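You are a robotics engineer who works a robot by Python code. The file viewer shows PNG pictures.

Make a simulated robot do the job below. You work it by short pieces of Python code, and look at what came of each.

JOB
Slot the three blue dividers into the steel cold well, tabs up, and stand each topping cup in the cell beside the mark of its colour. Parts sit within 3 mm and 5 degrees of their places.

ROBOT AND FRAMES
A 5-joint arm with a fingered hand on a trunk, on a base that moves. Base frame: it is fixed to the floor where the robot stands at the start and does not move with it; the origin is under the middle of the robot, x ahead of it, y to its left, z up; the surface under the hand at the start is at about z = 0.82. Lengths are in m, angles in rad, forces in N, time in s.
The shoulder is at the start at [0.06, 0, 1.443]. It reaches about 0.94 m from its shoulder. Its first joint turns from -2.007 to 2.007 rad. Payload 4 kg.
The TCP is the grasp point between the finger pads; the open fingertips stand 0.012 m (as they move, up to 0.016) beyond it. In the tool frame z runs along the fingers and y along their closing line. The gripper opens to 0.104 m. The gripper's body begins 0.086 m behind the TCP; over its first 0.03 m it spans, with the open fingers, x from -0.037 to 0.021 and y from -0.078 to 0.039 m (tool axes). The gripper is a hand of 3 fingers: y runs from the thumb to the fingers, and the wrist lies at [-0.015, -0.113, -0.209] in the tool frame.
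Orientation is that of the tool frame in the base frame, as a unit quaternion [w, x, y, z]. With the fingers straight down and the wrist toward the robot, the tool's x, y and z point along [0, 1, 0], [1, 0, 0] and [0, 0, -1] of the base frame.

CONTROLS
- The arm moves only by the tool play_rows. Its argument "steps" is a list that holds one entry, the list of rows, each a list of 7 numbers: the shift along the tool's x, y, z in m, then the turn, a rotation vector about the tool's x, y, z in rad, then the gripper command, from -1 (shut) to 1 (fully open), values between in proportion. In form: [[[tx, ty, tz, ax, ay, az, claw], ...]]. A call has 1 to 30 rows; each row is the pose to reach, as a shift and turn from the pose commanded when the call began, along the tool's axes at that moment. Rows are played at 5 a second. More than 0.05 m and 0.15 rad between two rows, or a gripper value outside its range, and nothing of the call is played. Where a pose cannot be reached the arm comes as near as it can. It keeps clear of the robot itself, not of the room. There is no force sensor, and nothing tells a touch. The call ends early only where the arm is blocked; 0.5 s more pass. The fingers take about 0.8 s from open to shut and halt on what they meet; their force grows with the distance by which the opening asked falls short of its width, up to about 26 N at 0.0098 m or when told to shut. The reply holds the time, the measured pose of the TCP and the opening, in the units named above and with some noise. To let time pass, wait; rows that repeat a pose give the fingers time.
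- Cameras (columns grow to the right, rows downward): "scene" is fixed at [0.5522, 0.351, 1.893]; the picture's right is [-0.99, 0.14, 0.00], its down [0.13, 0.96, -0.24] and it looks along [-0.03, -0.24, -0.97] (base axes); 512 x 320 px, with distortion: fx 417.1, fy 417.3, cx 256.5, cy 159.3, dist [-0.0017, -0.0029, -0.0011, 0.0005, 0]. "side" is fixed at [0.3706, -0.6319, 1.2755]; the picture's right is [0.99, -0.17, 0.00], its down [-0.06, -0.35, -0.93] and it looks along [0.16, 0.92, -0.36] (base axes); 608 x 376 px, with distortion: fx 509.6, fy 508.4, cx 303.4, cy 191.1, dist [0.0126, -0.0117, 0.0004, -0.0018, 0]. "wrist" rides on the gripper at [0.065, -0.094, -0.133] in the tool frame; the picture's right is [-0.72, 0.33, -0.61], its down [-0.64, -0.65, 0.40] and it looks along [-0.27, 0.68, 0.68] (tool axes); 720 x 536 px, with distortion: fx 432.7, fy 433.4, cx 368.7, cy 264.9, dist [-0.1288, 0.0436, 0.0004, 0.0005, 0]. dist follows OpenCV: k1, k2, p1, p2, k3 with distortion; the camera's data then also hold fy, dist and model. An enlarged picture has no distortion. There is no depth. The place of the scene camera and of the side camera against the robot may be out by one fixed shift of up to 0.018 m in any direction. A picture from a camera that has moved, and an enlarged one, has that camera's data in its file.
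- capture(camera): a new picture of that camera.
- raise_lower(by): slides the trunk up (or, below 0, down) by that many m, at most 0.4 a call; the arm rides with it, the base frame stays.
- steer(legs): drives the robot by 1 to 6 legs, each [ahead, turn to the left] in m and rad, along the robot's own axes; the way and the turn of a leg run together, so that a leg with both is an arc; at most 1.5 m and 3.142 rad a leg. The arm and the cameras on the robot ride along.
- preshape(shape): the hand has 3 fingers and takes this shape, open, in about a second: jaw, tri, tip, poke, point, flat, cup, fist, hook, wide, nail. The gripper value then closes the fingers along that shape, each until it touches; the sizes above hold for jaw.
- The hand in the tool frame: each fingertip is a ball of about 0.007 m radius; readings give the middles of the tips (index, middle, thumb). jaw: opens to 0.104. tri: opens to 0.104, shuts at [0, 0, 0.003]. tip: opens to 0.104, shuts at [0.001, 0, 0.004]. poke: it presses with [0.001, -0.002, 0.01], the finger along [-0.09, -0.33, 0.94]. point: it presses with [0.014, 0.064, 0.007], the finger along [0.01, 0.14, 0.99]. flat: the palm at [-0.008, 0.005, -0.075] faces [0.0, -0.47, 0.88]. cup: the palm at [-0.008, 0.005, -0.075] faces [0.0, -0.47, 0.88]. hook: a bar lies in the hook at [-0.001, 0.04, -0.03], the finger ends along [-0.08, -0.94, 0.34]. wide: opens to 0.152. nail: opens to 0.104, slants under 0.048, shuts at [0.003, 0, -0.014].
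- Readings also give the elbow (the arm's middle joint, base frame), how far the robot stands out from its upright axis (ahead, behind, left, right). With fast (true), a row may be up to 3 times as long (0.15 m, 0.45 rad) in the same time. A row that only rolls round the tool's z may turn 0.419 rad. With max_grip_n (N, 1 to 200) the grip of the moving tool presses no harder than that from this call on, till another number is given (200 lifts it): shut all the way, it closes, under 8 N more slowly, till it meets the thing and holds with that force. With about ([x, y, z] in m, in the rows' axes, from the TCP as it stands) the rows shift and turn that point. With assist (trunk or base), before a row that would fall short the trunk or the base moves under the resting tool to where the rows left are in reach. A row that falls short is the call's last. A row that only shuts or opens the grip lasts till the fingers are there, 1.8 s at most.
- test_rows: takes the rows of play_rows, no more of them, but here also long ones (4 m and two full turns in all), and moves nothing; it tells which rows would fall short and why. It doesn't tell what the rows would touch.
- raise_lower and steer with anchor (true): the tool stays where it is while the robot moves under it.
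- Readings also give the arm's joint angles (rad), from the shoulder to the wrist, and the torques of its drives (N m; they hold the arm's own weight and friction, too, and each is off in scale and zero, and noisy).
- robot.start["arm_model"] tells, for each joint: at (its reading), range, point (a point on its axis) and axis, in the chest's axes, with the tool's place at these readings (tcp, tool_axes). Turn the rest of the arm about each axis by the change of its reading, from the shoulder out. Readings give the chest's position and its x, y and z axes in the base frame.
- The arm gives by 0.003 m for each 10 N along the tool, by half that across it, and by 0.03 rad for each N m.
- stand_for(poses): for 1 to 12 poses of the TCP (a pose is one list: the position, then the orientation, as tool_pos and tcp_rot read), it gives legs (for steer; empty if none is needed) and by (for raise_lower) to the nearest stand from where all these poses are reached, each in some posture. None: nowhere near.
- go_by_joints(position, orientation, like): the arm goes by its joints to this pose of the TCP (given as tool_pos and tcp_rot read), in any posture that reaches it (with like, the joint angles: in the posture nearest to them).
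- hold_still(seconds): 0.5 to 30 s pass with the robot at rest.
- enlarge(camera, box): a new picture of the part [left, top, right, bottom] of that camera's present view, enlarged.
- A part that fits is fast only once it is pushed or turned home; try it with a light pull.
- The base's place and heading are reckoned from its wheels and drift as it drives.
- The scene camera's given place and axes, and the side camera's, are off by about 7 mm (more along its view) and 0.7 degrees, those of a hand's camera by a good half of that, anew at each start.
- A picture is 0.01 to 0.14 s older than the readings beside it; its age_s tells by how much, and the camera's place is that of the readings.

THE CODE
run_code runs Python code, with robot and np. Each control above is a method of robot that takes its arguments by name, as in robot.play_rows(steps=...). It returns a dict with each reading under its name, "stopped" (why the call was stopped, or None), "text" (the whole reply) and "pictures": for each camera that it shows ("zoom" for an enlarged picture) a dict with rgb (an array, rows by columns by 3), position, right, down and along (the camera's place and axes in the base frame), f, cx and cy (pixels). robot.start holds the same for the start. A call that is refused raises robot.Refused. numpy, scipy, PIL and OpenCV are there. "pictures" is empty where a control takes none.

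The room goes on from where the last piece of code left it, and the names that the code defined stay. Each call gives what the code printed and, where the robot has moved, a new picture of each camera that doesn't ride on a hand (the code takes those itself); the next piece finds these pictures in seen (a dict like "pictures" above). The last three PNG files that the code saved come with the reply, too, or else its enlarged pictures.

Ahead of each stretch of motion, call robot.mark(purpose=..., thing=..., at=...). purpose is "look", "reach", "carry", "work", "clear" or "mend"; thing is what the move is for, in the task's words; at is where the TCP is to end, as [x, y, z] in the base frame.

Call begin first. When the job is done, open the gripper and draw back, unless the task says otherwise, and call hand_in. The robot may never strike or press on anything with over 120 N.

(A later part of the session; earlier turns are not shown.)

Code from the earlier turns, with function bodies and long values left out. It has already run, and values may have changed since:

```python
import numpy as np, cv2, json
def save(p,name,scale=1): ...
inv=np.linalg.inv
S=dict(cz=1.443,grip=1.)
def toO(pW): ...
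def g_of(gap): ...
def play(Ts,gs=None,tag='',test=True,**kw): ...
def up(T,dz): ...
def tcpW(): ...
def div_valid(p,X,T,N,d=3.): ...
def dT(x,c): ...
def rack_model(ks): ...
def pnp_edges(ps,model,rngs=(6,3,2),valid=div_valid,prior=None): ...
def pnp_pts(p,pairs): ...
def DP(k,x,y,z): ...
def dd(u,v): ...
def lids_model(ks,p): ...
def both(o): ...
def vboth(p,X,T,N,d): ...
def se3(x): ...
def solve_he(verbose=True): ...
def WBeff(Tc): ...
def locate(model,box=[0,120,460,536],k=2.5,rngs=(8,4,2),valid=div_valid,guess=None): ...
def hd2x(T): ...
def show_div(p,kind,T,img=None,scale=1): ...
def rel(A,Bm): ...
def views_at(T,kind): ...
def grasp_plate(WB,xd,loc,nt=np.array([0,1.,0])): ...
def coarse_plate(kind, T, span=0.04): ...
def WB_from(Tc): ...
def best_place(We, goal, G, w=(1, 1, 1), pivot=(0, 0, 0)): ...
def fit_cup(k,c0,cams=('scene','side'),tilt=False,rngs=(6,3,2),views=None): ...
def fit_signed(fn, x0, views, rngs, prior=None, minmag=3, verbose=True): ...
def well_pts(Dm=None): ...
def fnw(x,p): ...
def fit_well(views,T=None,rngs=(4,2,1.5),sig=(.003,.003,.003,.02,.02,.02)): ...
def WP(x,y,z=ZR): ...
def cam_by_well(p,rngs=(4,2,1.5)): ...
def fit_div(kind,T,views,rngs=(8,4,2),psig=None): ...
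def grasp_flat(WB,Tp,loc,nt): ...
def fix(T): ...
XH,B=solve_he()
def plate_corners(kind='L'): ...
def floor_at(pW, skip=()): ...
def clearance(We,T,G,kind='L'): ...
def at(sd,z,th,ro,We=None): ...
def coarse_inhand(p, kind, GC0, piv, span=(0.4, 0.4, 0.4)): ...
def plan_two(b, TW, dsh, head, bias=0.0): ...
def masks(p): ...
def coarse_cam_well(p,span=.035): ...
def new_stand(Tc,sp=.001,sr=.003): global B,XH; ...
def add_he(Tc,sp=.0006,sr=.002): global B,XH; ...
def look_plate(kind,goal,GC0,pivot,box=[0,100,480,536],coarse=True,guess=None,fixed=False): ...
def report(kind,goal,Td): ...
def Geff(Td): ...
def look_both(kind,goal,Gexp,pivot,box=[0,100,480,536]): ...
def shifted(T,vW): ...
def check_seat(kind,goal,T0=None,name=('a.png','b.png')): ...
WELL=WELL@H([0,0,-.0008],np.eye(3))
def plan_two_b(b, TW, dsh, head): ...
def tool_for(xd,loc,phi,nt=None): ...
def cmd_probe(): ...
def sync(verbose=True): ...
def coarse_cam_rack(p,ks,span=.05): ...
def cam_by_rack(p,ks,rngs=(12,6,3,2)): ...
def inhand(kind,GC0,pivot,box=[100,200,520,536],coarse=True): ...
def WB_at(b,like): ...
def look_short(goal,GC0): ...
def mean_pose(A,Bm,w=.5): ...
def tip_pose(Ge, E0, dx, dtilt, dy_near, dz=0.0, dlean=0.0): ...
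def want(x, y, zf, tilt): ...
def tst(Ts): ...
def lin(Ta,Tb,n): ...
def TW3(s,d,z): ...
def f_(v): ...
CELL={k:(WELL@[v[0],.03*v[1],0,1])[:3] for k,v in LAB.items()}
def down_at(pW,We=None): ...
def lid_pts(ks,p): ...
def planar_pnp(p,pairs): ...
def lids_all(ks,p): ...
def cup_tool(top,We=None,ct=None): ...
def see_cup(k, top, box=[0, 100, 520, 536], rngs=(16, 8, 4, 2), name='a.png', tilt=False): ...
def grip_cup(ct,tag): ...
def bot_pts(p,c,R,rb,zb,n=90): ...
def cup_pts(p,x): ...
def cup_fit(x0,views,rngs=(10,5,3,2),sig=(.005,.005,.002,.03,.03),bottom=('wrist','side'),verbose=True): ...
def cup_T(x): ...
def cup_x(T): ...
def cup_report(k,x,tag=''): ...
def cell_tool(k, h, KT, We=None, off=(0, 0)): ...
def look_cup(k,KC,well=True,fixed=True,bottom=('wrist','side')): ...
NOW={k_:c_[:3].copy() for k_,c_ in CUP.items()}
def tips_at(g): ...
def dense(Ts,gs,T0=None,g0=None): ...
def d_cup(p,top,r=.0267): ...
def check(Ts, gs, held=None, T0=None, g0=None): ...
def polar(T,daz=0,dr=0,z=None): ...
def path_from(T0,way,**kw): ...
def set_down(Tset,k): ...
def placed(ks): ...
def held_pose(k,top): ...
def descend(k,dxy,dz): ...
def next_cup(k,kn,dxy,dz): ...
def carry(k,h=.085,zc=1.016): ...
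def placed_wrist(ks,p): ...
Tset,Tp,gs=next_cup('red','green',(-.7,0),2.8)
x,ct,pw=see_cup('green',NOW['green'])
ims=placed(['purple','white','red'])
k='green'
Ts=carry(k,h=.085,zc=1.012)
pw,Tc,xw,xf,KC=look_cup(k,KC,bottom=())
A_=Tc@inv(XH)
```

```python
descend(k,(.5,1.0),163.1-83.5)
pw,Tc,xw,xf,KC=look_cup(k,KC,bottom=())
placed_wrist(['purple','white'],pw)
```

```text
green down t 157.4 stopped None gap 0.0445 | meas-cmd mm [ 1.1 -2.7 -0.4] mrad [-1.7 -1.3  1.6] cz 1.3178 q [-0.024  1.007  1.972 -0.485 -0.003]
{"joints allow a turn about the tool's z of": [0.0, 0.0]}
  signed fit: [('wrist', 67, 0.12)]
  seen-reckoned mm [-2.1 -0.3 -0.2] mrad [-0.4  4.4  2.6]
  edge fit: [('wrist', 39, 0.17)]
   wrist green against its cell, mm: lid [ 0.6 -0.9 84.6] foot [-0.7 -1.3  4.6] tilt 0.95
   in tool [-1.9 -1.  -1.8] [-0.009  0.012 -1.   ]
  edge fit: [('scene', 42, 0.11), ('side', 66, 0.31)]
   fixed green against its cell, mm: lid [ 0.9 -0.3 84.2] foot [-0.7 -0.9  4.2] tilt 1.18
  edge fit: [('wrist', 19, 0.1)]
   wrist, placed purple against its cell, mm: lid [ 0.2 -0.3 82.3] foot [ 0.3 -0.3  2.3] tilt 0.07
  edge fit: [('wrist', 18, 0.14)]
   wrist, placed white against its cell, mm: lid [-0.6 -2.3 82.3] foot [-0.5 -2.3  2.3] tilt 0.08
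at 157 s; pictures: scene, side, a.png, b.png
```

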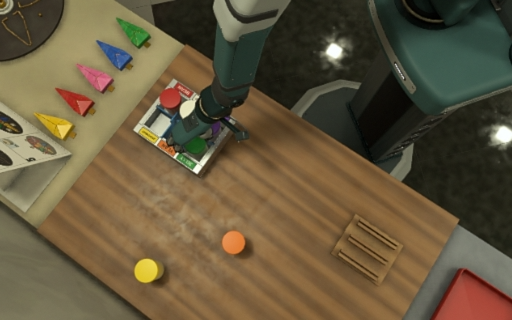

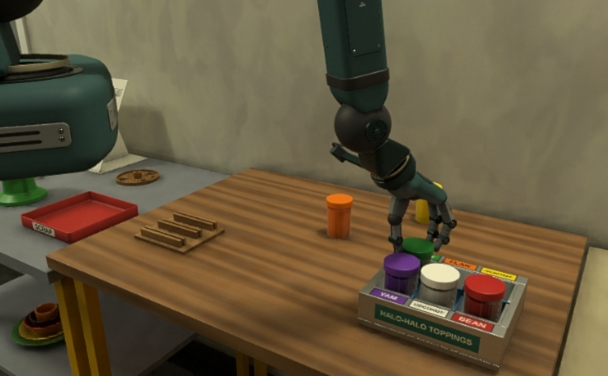

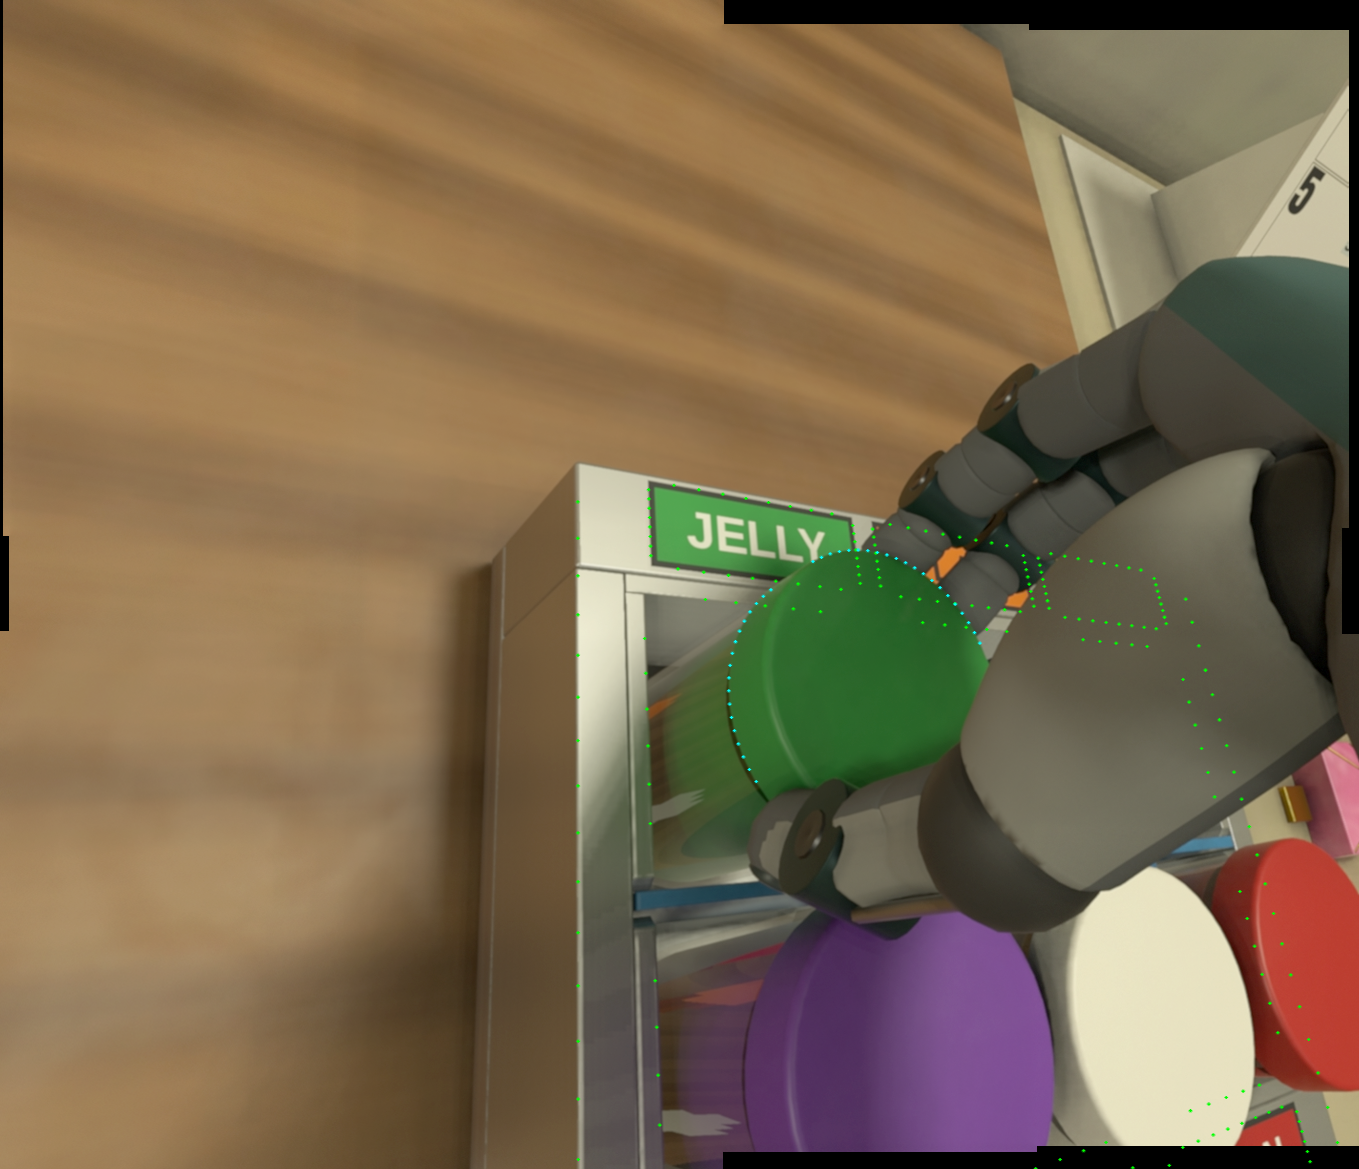

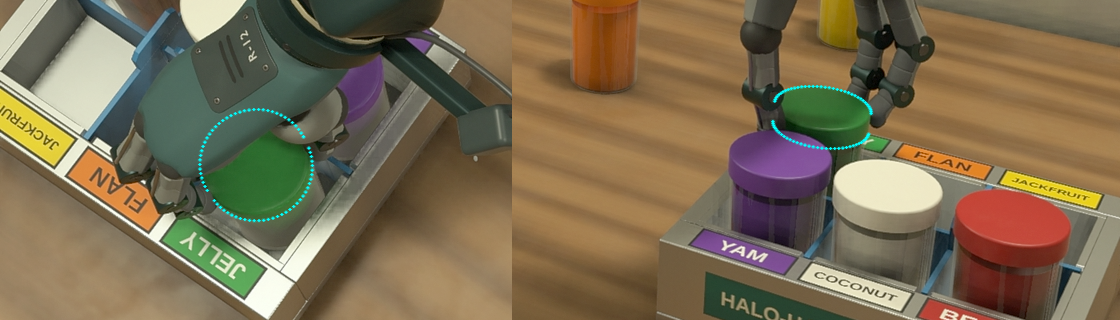

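```python
def next_cup(k,kn,dxy,dz,gap=.058):
    Tset=shifted(S['cmd'],WELL[:3,:3]@np.array([dxy[0],dxy[1],-dz])*1e-3)
    NOW[k]=CELL[k]+[0,0,.0815]
    Tg=cup_tool(NOW[kn])
    Tp=path_from(Tset,[up(Tset,.046),up(Tg,.054),up(Tg,.005)],vmax=.042,acc=.012,round_=[(.02,.05),(.04,.03)])
    n=len(Tp);gs=list(g_of(gap)+(g_of(.078)-g_of(gap))*np.clip((np.arange(1,n+1)-3)/3,0,1))
    check(Tp,gs,T0=Tset,g0=g_of(gap))
    return Tset,Tp,gs
def set_down(Tset,k,gap=.058):
    robot.mark(purpose='clear',thing=k+' topping cup',at=toO((S['WB']@Tset)[:3,3]+[0,0,.04]))
    play([Tset,Tset,Tset],[S['grip'],g_of(.050),g_of(gap)],'set '+k)
Tset,Tp,gs=next_cup('green','orange',(-.2,.6),2.6)
set_down(Tset,'green')
robot.mark(purpose='reach',thing='orange topping cup',at=toO(NOW['orange']))
play(Tp,gs,'at orange')
x,ct,pw=see_cup('orange',NOW['orange'])
ims=placed(['purple','white','red','green']);save({'rgb':ims[0]},'b.png');save({'rgb':ims[1]},'c.png')
```

```text
room mm {'green': np.float64(1.1), 'orange': np.float64(12.3), 'purple': np.float64(5.6)} | q3 max 2.016 D max 0.505 rows 11
set green t 158.7 stopped None gap 0.0583 | meas-cmd mm [-1.5 -1.9 -0.5] mrad [-3.2 -2.7  0.7] cz 1.3178 q [-0.024  1.014  1.969 -0.49  -0.003]
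{"joints allow a turn about the tool's z of": [0.0, 0.0]}
at orange t 161.4 stopped None gap 0.0797 | meas-cmd mm [-0.2 -2.1 -0.4] mrad [-1.7  1.1  0.3] cz 1.3179 q [-0.489  1.094  1.742 -0.339 -0.002]
{"joints allow a turn about the tool's z of": [0.0, 0.0]}
  edge fit: [('wrist', 67, 0.23)]
  lid seen-expected mm [ 1.1 -0.6  0.3] in tool mm [-0.7  0.8  1.8] tilt [-0.  0.]
  signed fit: [('scene', 264, 0.41), ('side', 232, 0.26)]
  well mm [0.44 0.31 0.01] deg [-0.01 -0.02 -0.01]
   placed purple against its cell, mm: lid [-0.   0.1 81.8] foot [0.1 0.1 1.8] tilt 0.07
   placed white against its cell, mm: lid [-0.7 -2.1 81.9] foot [-0.7 -2.1  1.9] tilt 0.05
   placed red against its cell, mm: lid [ 1.1  0.2 81.8] foot [1.3 0.2 1.8] tilt 0.13
   placed green against its cell, mm: lid [ 0.1 -0.6 81.8] foot [ 0.2 -0.7  1.8] tilt 0.09
at 161 s; pictures: scene, side, a.png, b.png, c.png
```

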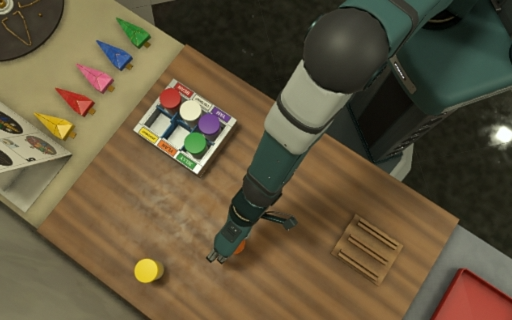

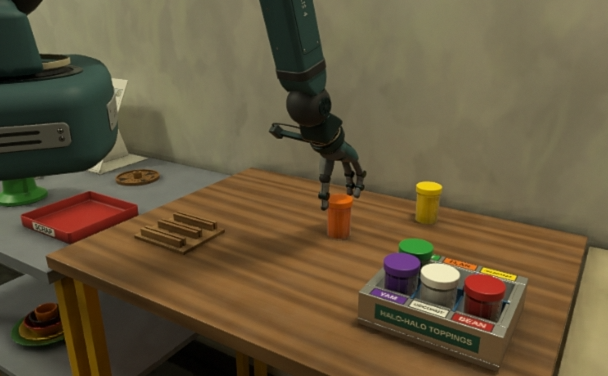

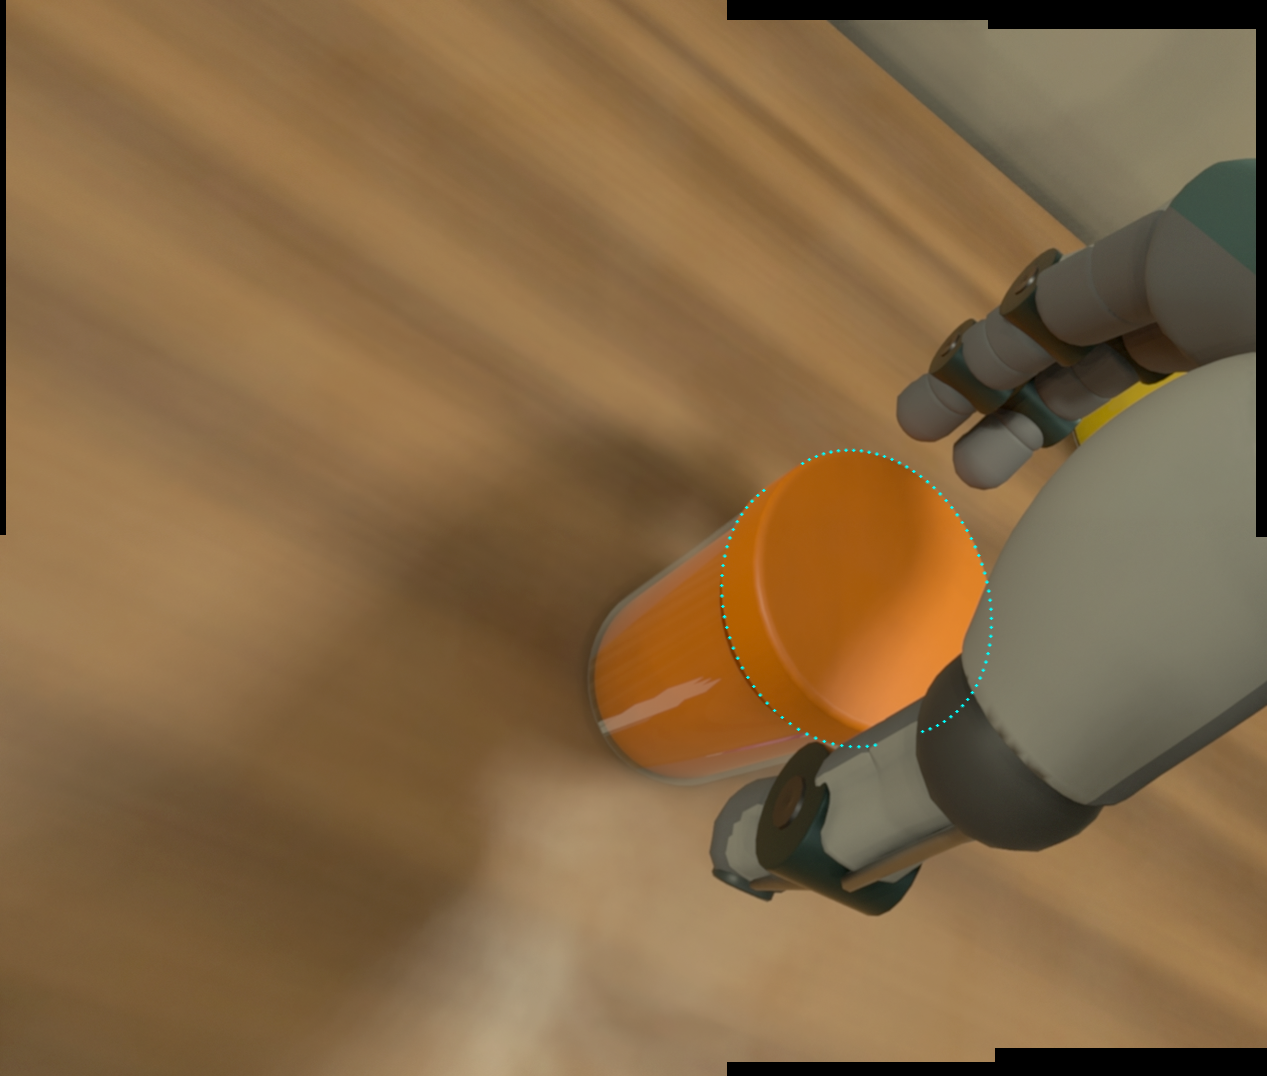

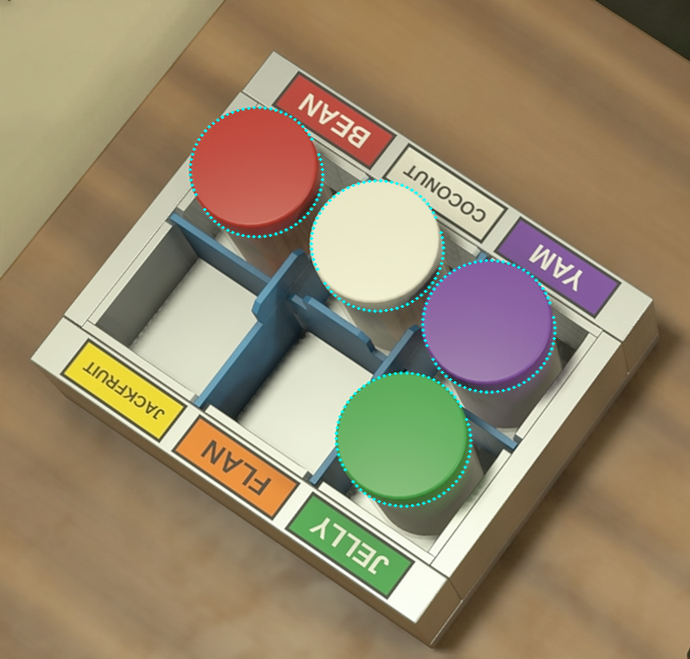

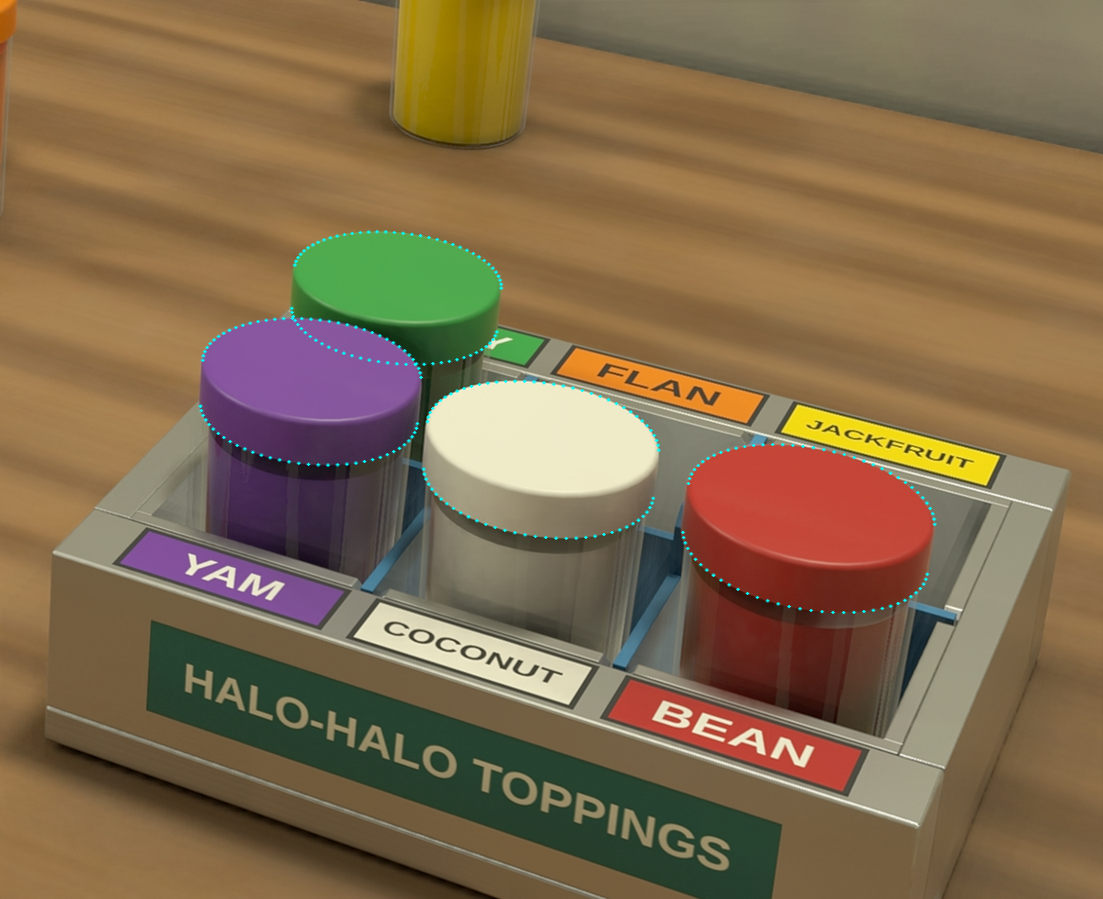

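```python
k='orange'
grip_cup(ct,'grip orange')
KC,KT=held_pose(k,NOW[k])
Ts=carry(k,h=.087,zc=1.018)
assert abs(S['last']['finger_gap']-.0445)<.004
robot.mark(purpose='carry',thing='orange topping cup',at=toO(CELL[k]+[0,0,.079]))
play(Ts,S['grip'],'orange over cell')
pw,Tc,xw,xf,KC=look_cup(k,KC,bottom=())
```

```text
grip orange t 163.6 stopped None gap 0.0437 | meas-cmd mm [ 0.1 -1.9 -0.7] mrad [-3.3  2.3  1. ] cz 1.3178 q [-0.49   1.107  1.731 -0.34  -0.002]
{"joints allow a turn about the tool's z of": [0.0, 0.0]}
[[ 0.0071  0.0303  0.0039]
 [-0.0109  0.0301  0.0026]
 [ 0.0003 -0.0311  0.0024]]
  edge fit: [('wrist', 66, 0.29)]
  in tool [-1.9  1.9 -0.5] [ 0.022 -0.019 -1.   ]
  room mm {'white': np.float64(11.8), 'green': np.float64(9.4), 'red': np.float64(34.5), 'purple': np.float64(33.1)} | q3 max 1.967 D max 0.503 rows 14
orange over cell t 166.8 stopped None gap 0.0445 | meas-cmd mm [ 0.6 -1.7 -1.4] mrad [ 3.4  5.3 -2.1] cz 1.3178 q [ 0.065  0.817  1.953 -0.271  0.003]
{"joints allow a turn about the tool's z of": [0.0, 0.0]}
  signed fit: [('wrist', 108, 0.16)]
  seen-reckoned mm [-0.6  0.5  1.1] mrad [ 1.   1.7 -0.4]
  edge fit: [('wrist', 40, 0.25)]
   wrist orange against its cell, mm: lid [  1.1   0.8 165.3] foot [ 0.7  1.1 85.3] tilt 0.38
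   in tool [-1.4  0.9 -0.6] [-0.001 -0.003 -1.   ]
  edge fit: [('scene', 60, 0.49), ('side', 66, 0.17)]
   fixed orange against its cell, mm: lid [-1.000e-01  1.200e+00  1.661e+02] foot [-1.9  1.3 86.1] tilt 1.27
at 167 s; pictures: scene, side, a.png, b.png
```

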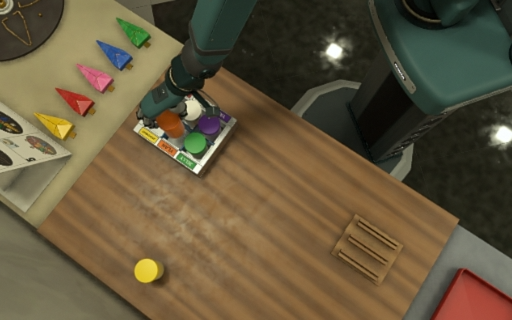

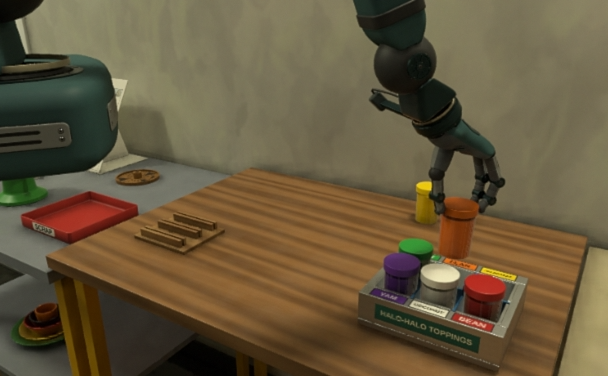

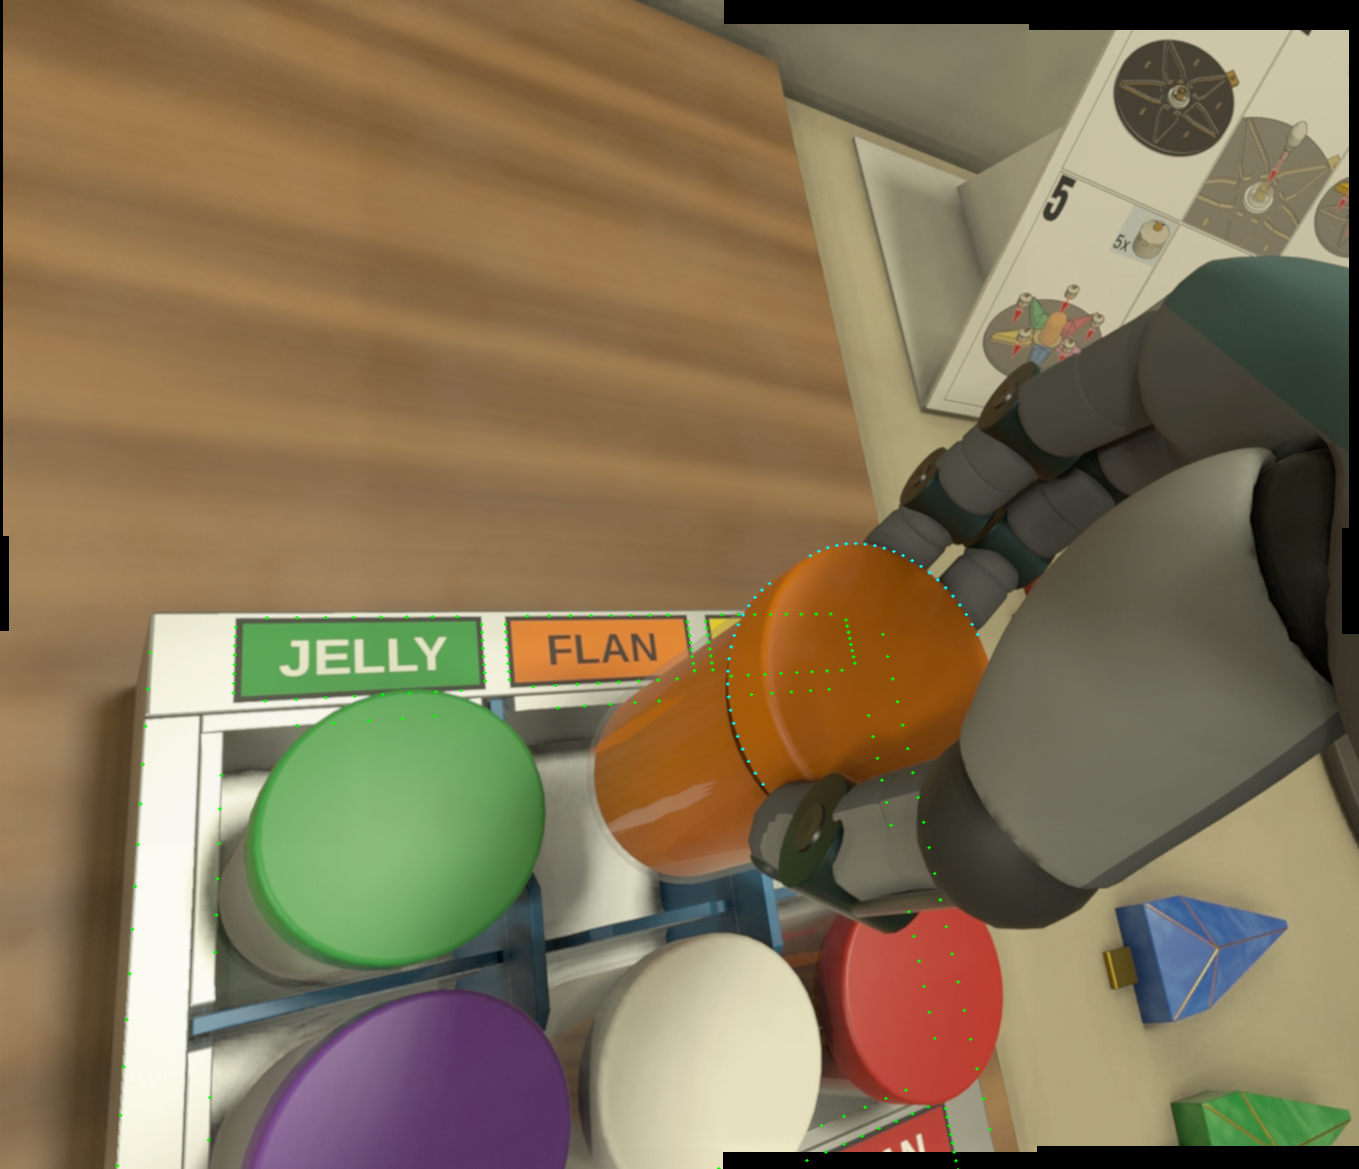

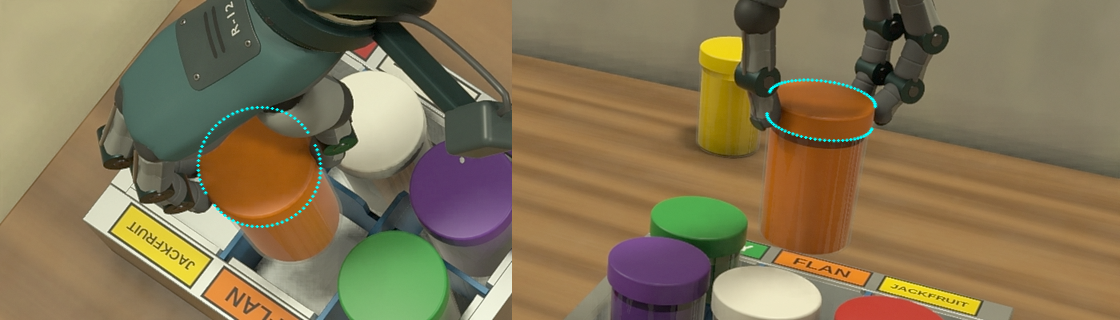

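```python
descend(k,(-.2,-.7),165.9-83.3)
pw,Tc,xw,xf,KC=look_cup(k,KC,bottom=())
```

```text
orange down t 168.4 stopped None gap 0.0445 | meas-cmd mm [ 1.1 -1.  -2.5] mrad [ 3.2  5.3 -1.2] cz 1.3179 q [ 0.065  1.044  1.847 -0.393  0.003]
{"joints allow a turn about the tool's z of": [0.0, 0.0]}
  signed fit: [('wrist', 93, 0.12)]
  seen-reckoned mm [-0.6 -0.1  0.6] mrad [-0.2  0.3  0. ]
  edge fit: [('wrist', 40, 0.28)]
   wrist orange against its cell, mm: lid [ 0.6  0.4 81.3] foot [0.1 0.3 1.3] tilt 0.32
   in tool [-1.3  0.8 -0.8] [-0.    -0.001 -1.   ]
  edge fit: [('scene', 56, 0.32), ('side', 64, 0.27)]
   fixed orange against its cell, mm: lid [ 0.1  0.4 82.7] foot [-2.5 -0.7  2.7] tilt 2.05
at 168 s; pictures: scene, side, a.png, b.png
```

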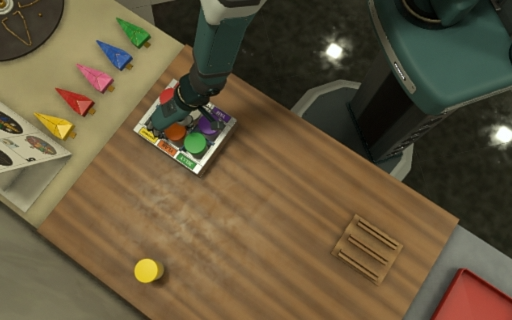

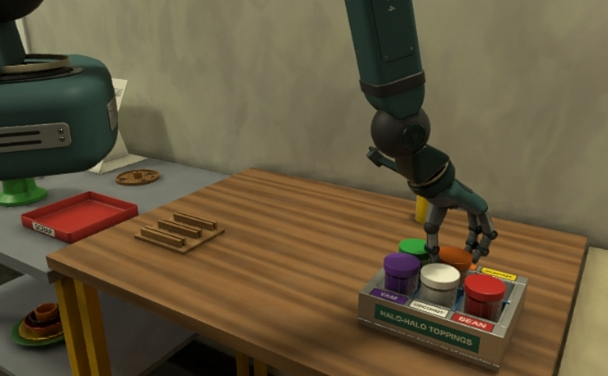

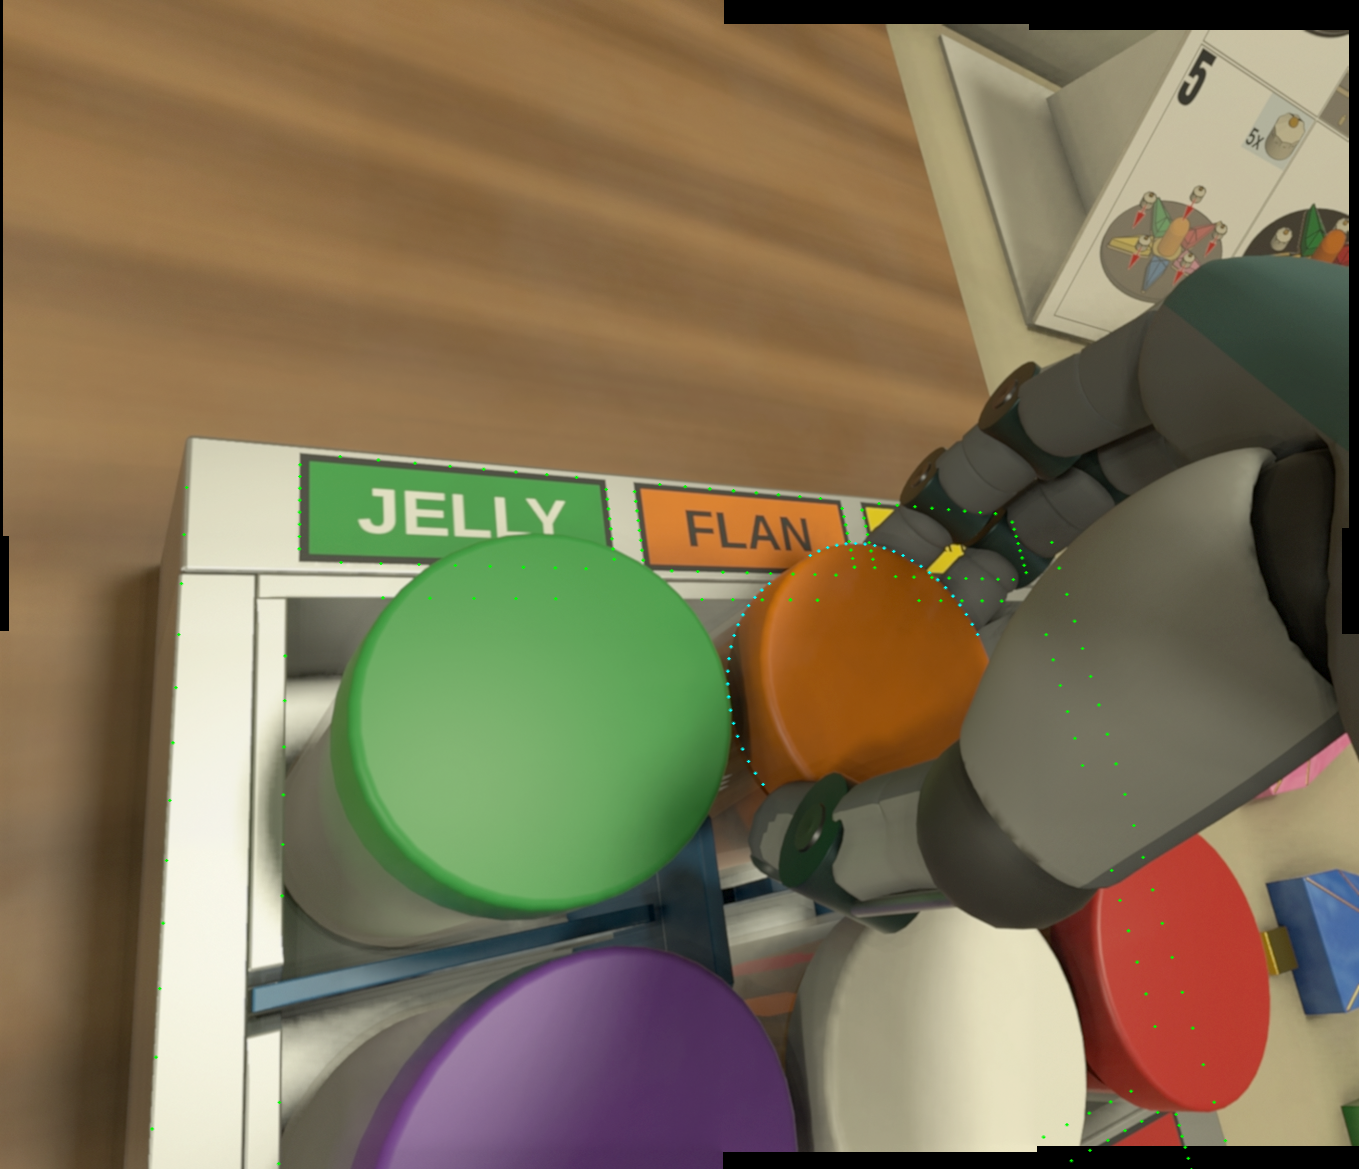

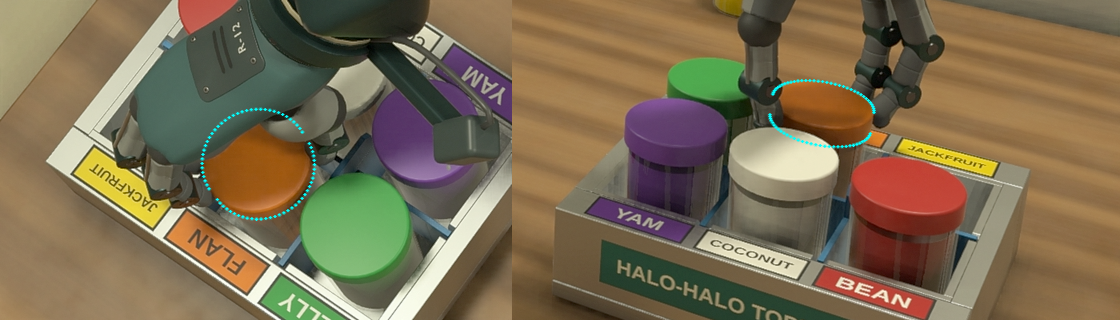

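```python
Tset,Tp,gs=next_cup('orange','yellow',(0,0),.8,gap=.060)
set_down(Tset,'orange',gap=.060)
robot.mark(purpose='reach',thing='yellow topping cup',at=toO(NOW['yellow']))
play(Tp,gs,'at yellow')
x,ct,pw=see_cup('yellow',NOW['yellow'])
ims=placed(['purple','white','red','green','orange']);save({'rgb':ims[0]},'b.png');save({'rgb':ims[1]},'c.png')
```

```text
room mm {'white': np.float64(8.4), 'green': np.float64(10.4), 'orange': np.float64(3.3), 'yellow': np.float64(12.3), 'purple': np.float64(13.3)} | q3 max 1.897 D max 0.681 rows 14
set orange t 169.6 stopped None gap 0.0596 | meas-cmd mm [ 1.1 -1.  -1.3] mrad [ 1.6  4.1 -1.1] cz 1.3178 q [ 0.065  1.042  1.848 -0.393  0.003]
{"joints allow a turn about the tool's z of": [0.0, 0.0]}
at yellow t 172.9 stopped None gap 0.0799 | meas-cmd mm [ 0.8  0.7 -0.3] mrad [-2.6 -3.1  3.3] cz 1.3179 q [-0.353  1.541  0.653  0.302 -0.003]
{"joints allow a turn about the tool's z of": [0.0, 0.0]}
  edge fit: [('wrist', 66, 0.3)]
  lid seen-expected mm [-0.   0.7 -0.4] in tool mm [-1.4 -0.3  2.6] tilt [-0. -0.]
  signed fit: [('scene', 205, 0.29), ('side', 199, 0.24)]
  well mm [0.46 0.39 0.08] deg [ 0.06 -0.04 -0.02]
   placed purple against its cell, mm: lid [-0.   0.1 81.7] foot [0.  0.2 1.7] tilt 0.06
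   placed white against its cell, mm: lid [-0.6 -2.1 81.8] foot [-0.6 -2.   1.8] tilt 0.06
   placed red against its cell, mm: lid [ 1.1  0.2 81.7] foot [1.2 0.2 1.7] tilt 0.11
   placed green against its cell, mm: lid [-0.1 -0.7 81.6] foot [ 0.  -0.7  1.6] tilt 0.07
   placed orange against its cell, mm: lid [-1.2 -0.2 81.7] foot [-1.2 -0.3  1.7] tilt 0.06
at 173 s; pictures: scene, side, a.png, b.png, c.png
```

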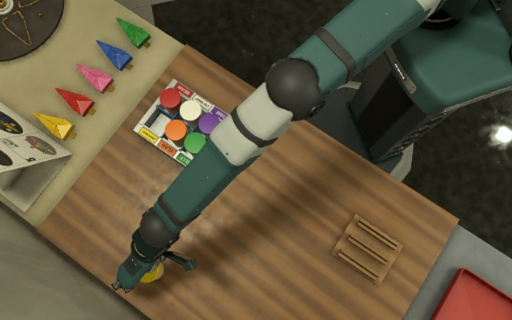

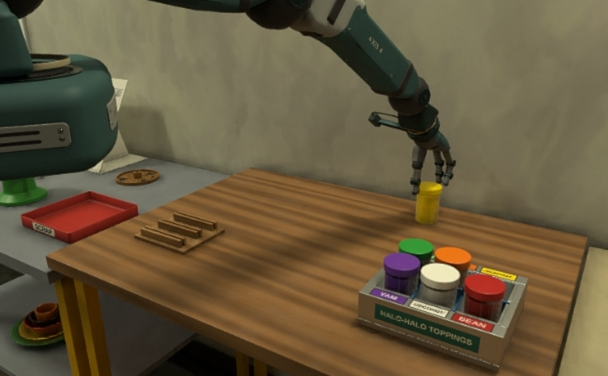

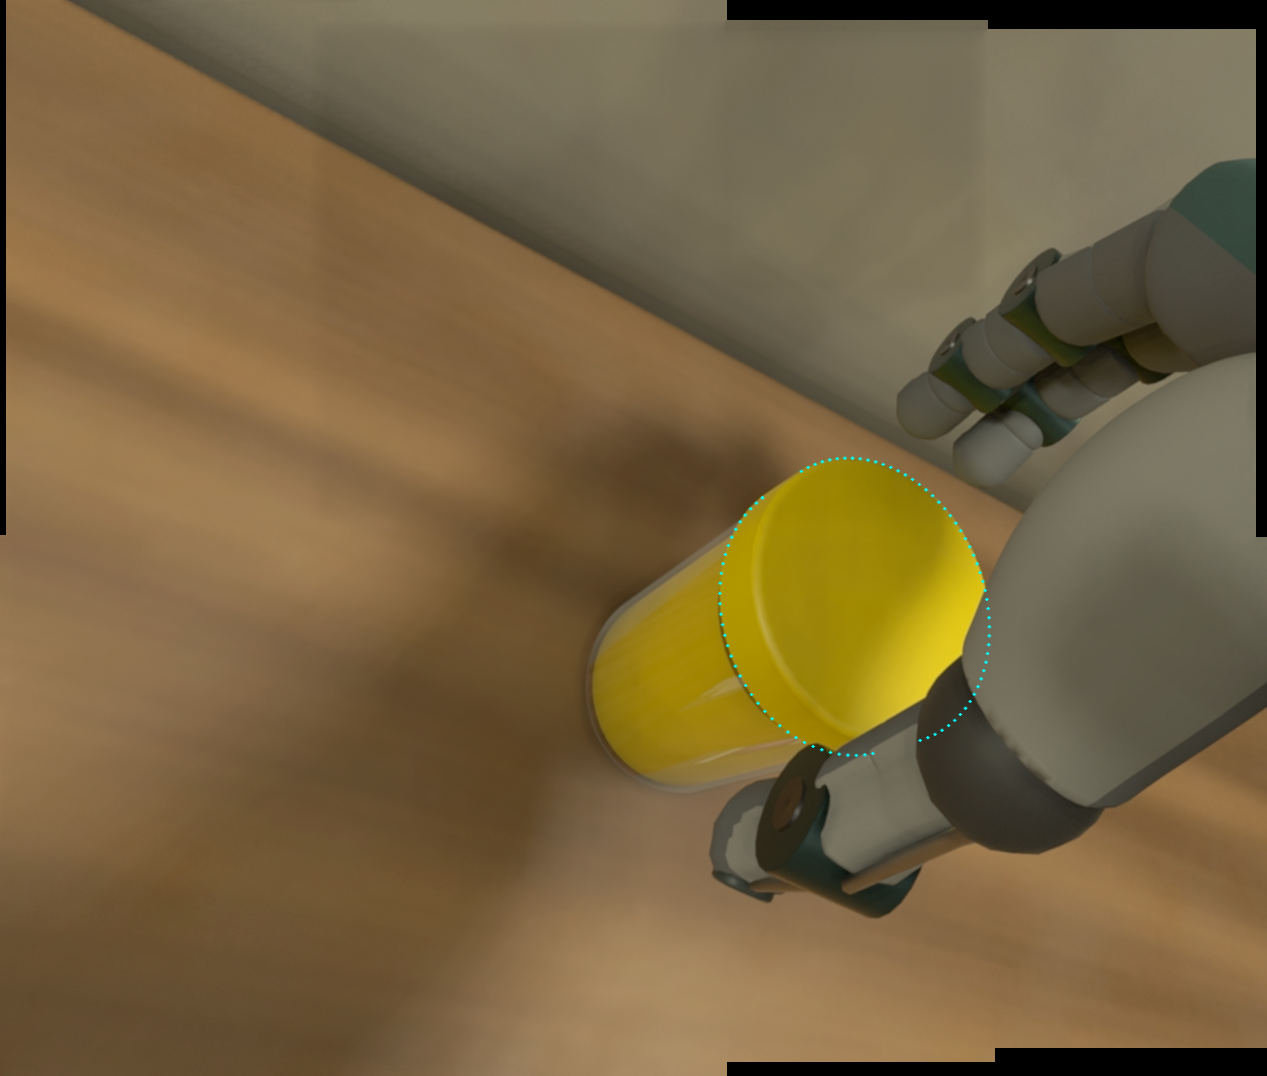

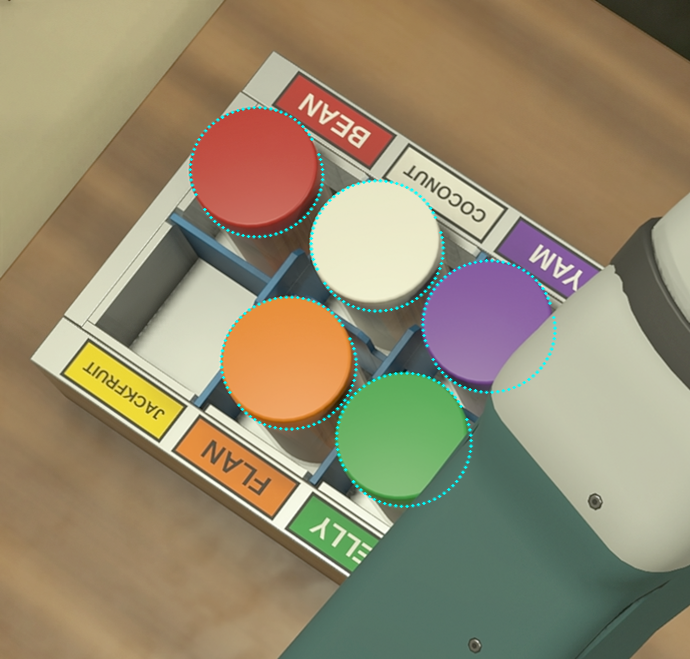

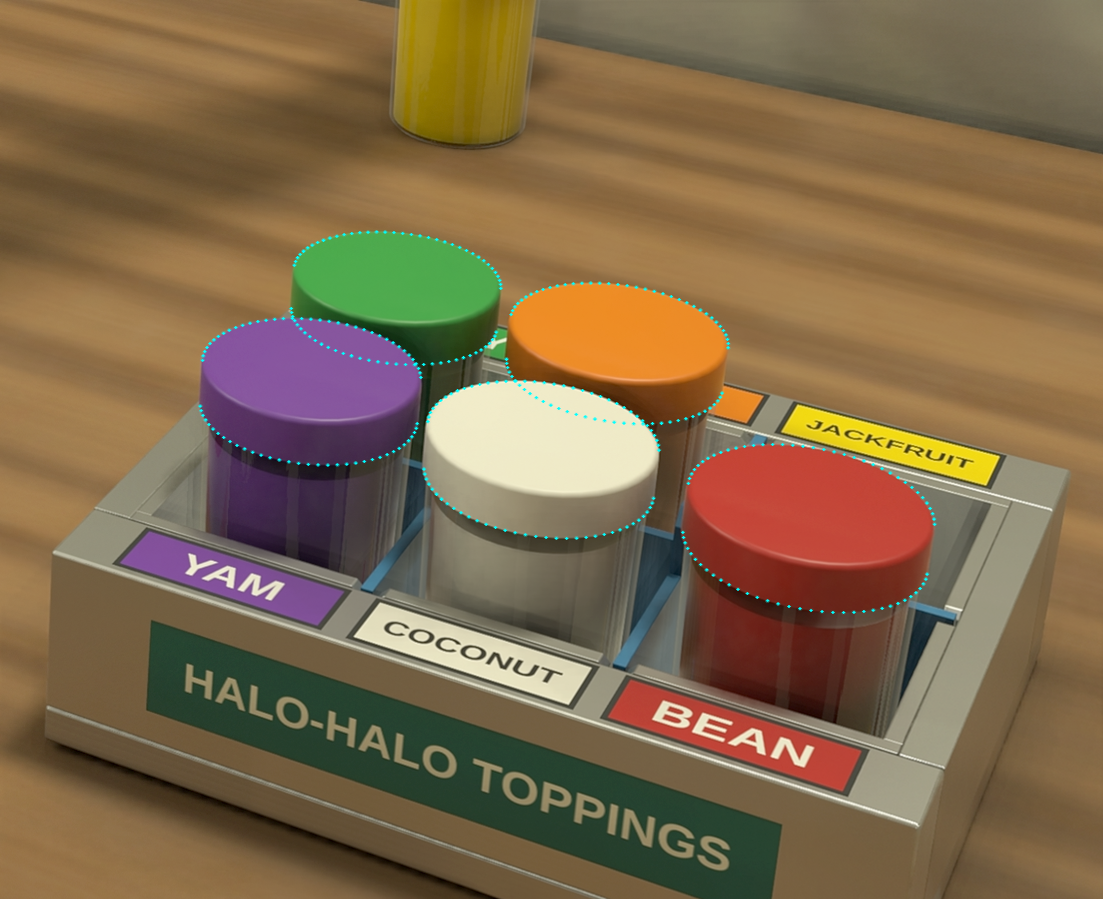

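```python
k='yellow'
grip_cup(ct,'grip yellow')
KC,KT=held_pose(k,NOW[k])
Ts=carry(k,h=.087,zc=1.016)
assert abs(S['last']['finger_gap']-.0445)<.004
robot.mark(purpose='carry',thing='yellow topping cup',at=toO(CELL[k]+[0,0,.079]))
play(Ts,S['grip'],'yellow over cell')
pw,Tc,xw,xf,KC=look_cup(k,KC,bottom=())
```

```text
grip yellow t 175.0 stopped None gap 0.0437 | meas-cmd mm [ 0.9 -1.3 -0.4] mrad [-1.3 -1.6  2.3] cz 1.3178 q [-0.353  1.557  0.637  0.3   -0.003]
{"joints allow a turn about the tool's z of": [0.0, 0.0]}
[[ 0.0075  0.0301  0.0037]
 [-0.0116  0.0303  0.0037]
 [ 0.0003 -0.0299  0.0032]]
  edge fit: [('wrist', 66, 0.38)]
  in tool [-1.4  1.9 -0.5] [ 0.02  -0.015 -1.   ]
  room mm {'white': np.float64(35.1), 'red': np.float64(9.9), 'orange': np.float64(10.4)} | q3 max 1.813 D max 0.679 rows 16
yellow over cell t 178.6 stopped None gap 0.0445 | meas-cmd mm [ 1.  -0.2 -1.8] mrad [-2.9  0.4 -1.5] cz 1.3178 q [ 0.143  0.876  1.808 -0.188 -0.002]
{"joints allow a turn about the tool's z of": [0.0, 0.0]}
  signed fit: [('wrist', 89, 0.09)]
  seen-reckoned mm [-0.7 -0.9 -0.2] mrad [3.5 1.5 2.4]
  edge fit: [('wrist', 40, 0.2)]
   wrist yellow against its cell, mm: lid [1.000e-01 9.000e-01 1.637e+02] foot [ 1.   1.8 83.7] tilt 0.89
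   in tool [-1.2  1.  -0.6] [ 0.002 -0.013 -1.   ]
  edge fit: [('scene', 63, 0.5), ('side', 66, 0.13)]
   fixed yellow against its cell, mm: lid [ -0.8   1.5 165. ] foot [-1.9  2.  85. ] tilt 0.84
at 179 s; pictures: scene, side, a.png, b.png
```

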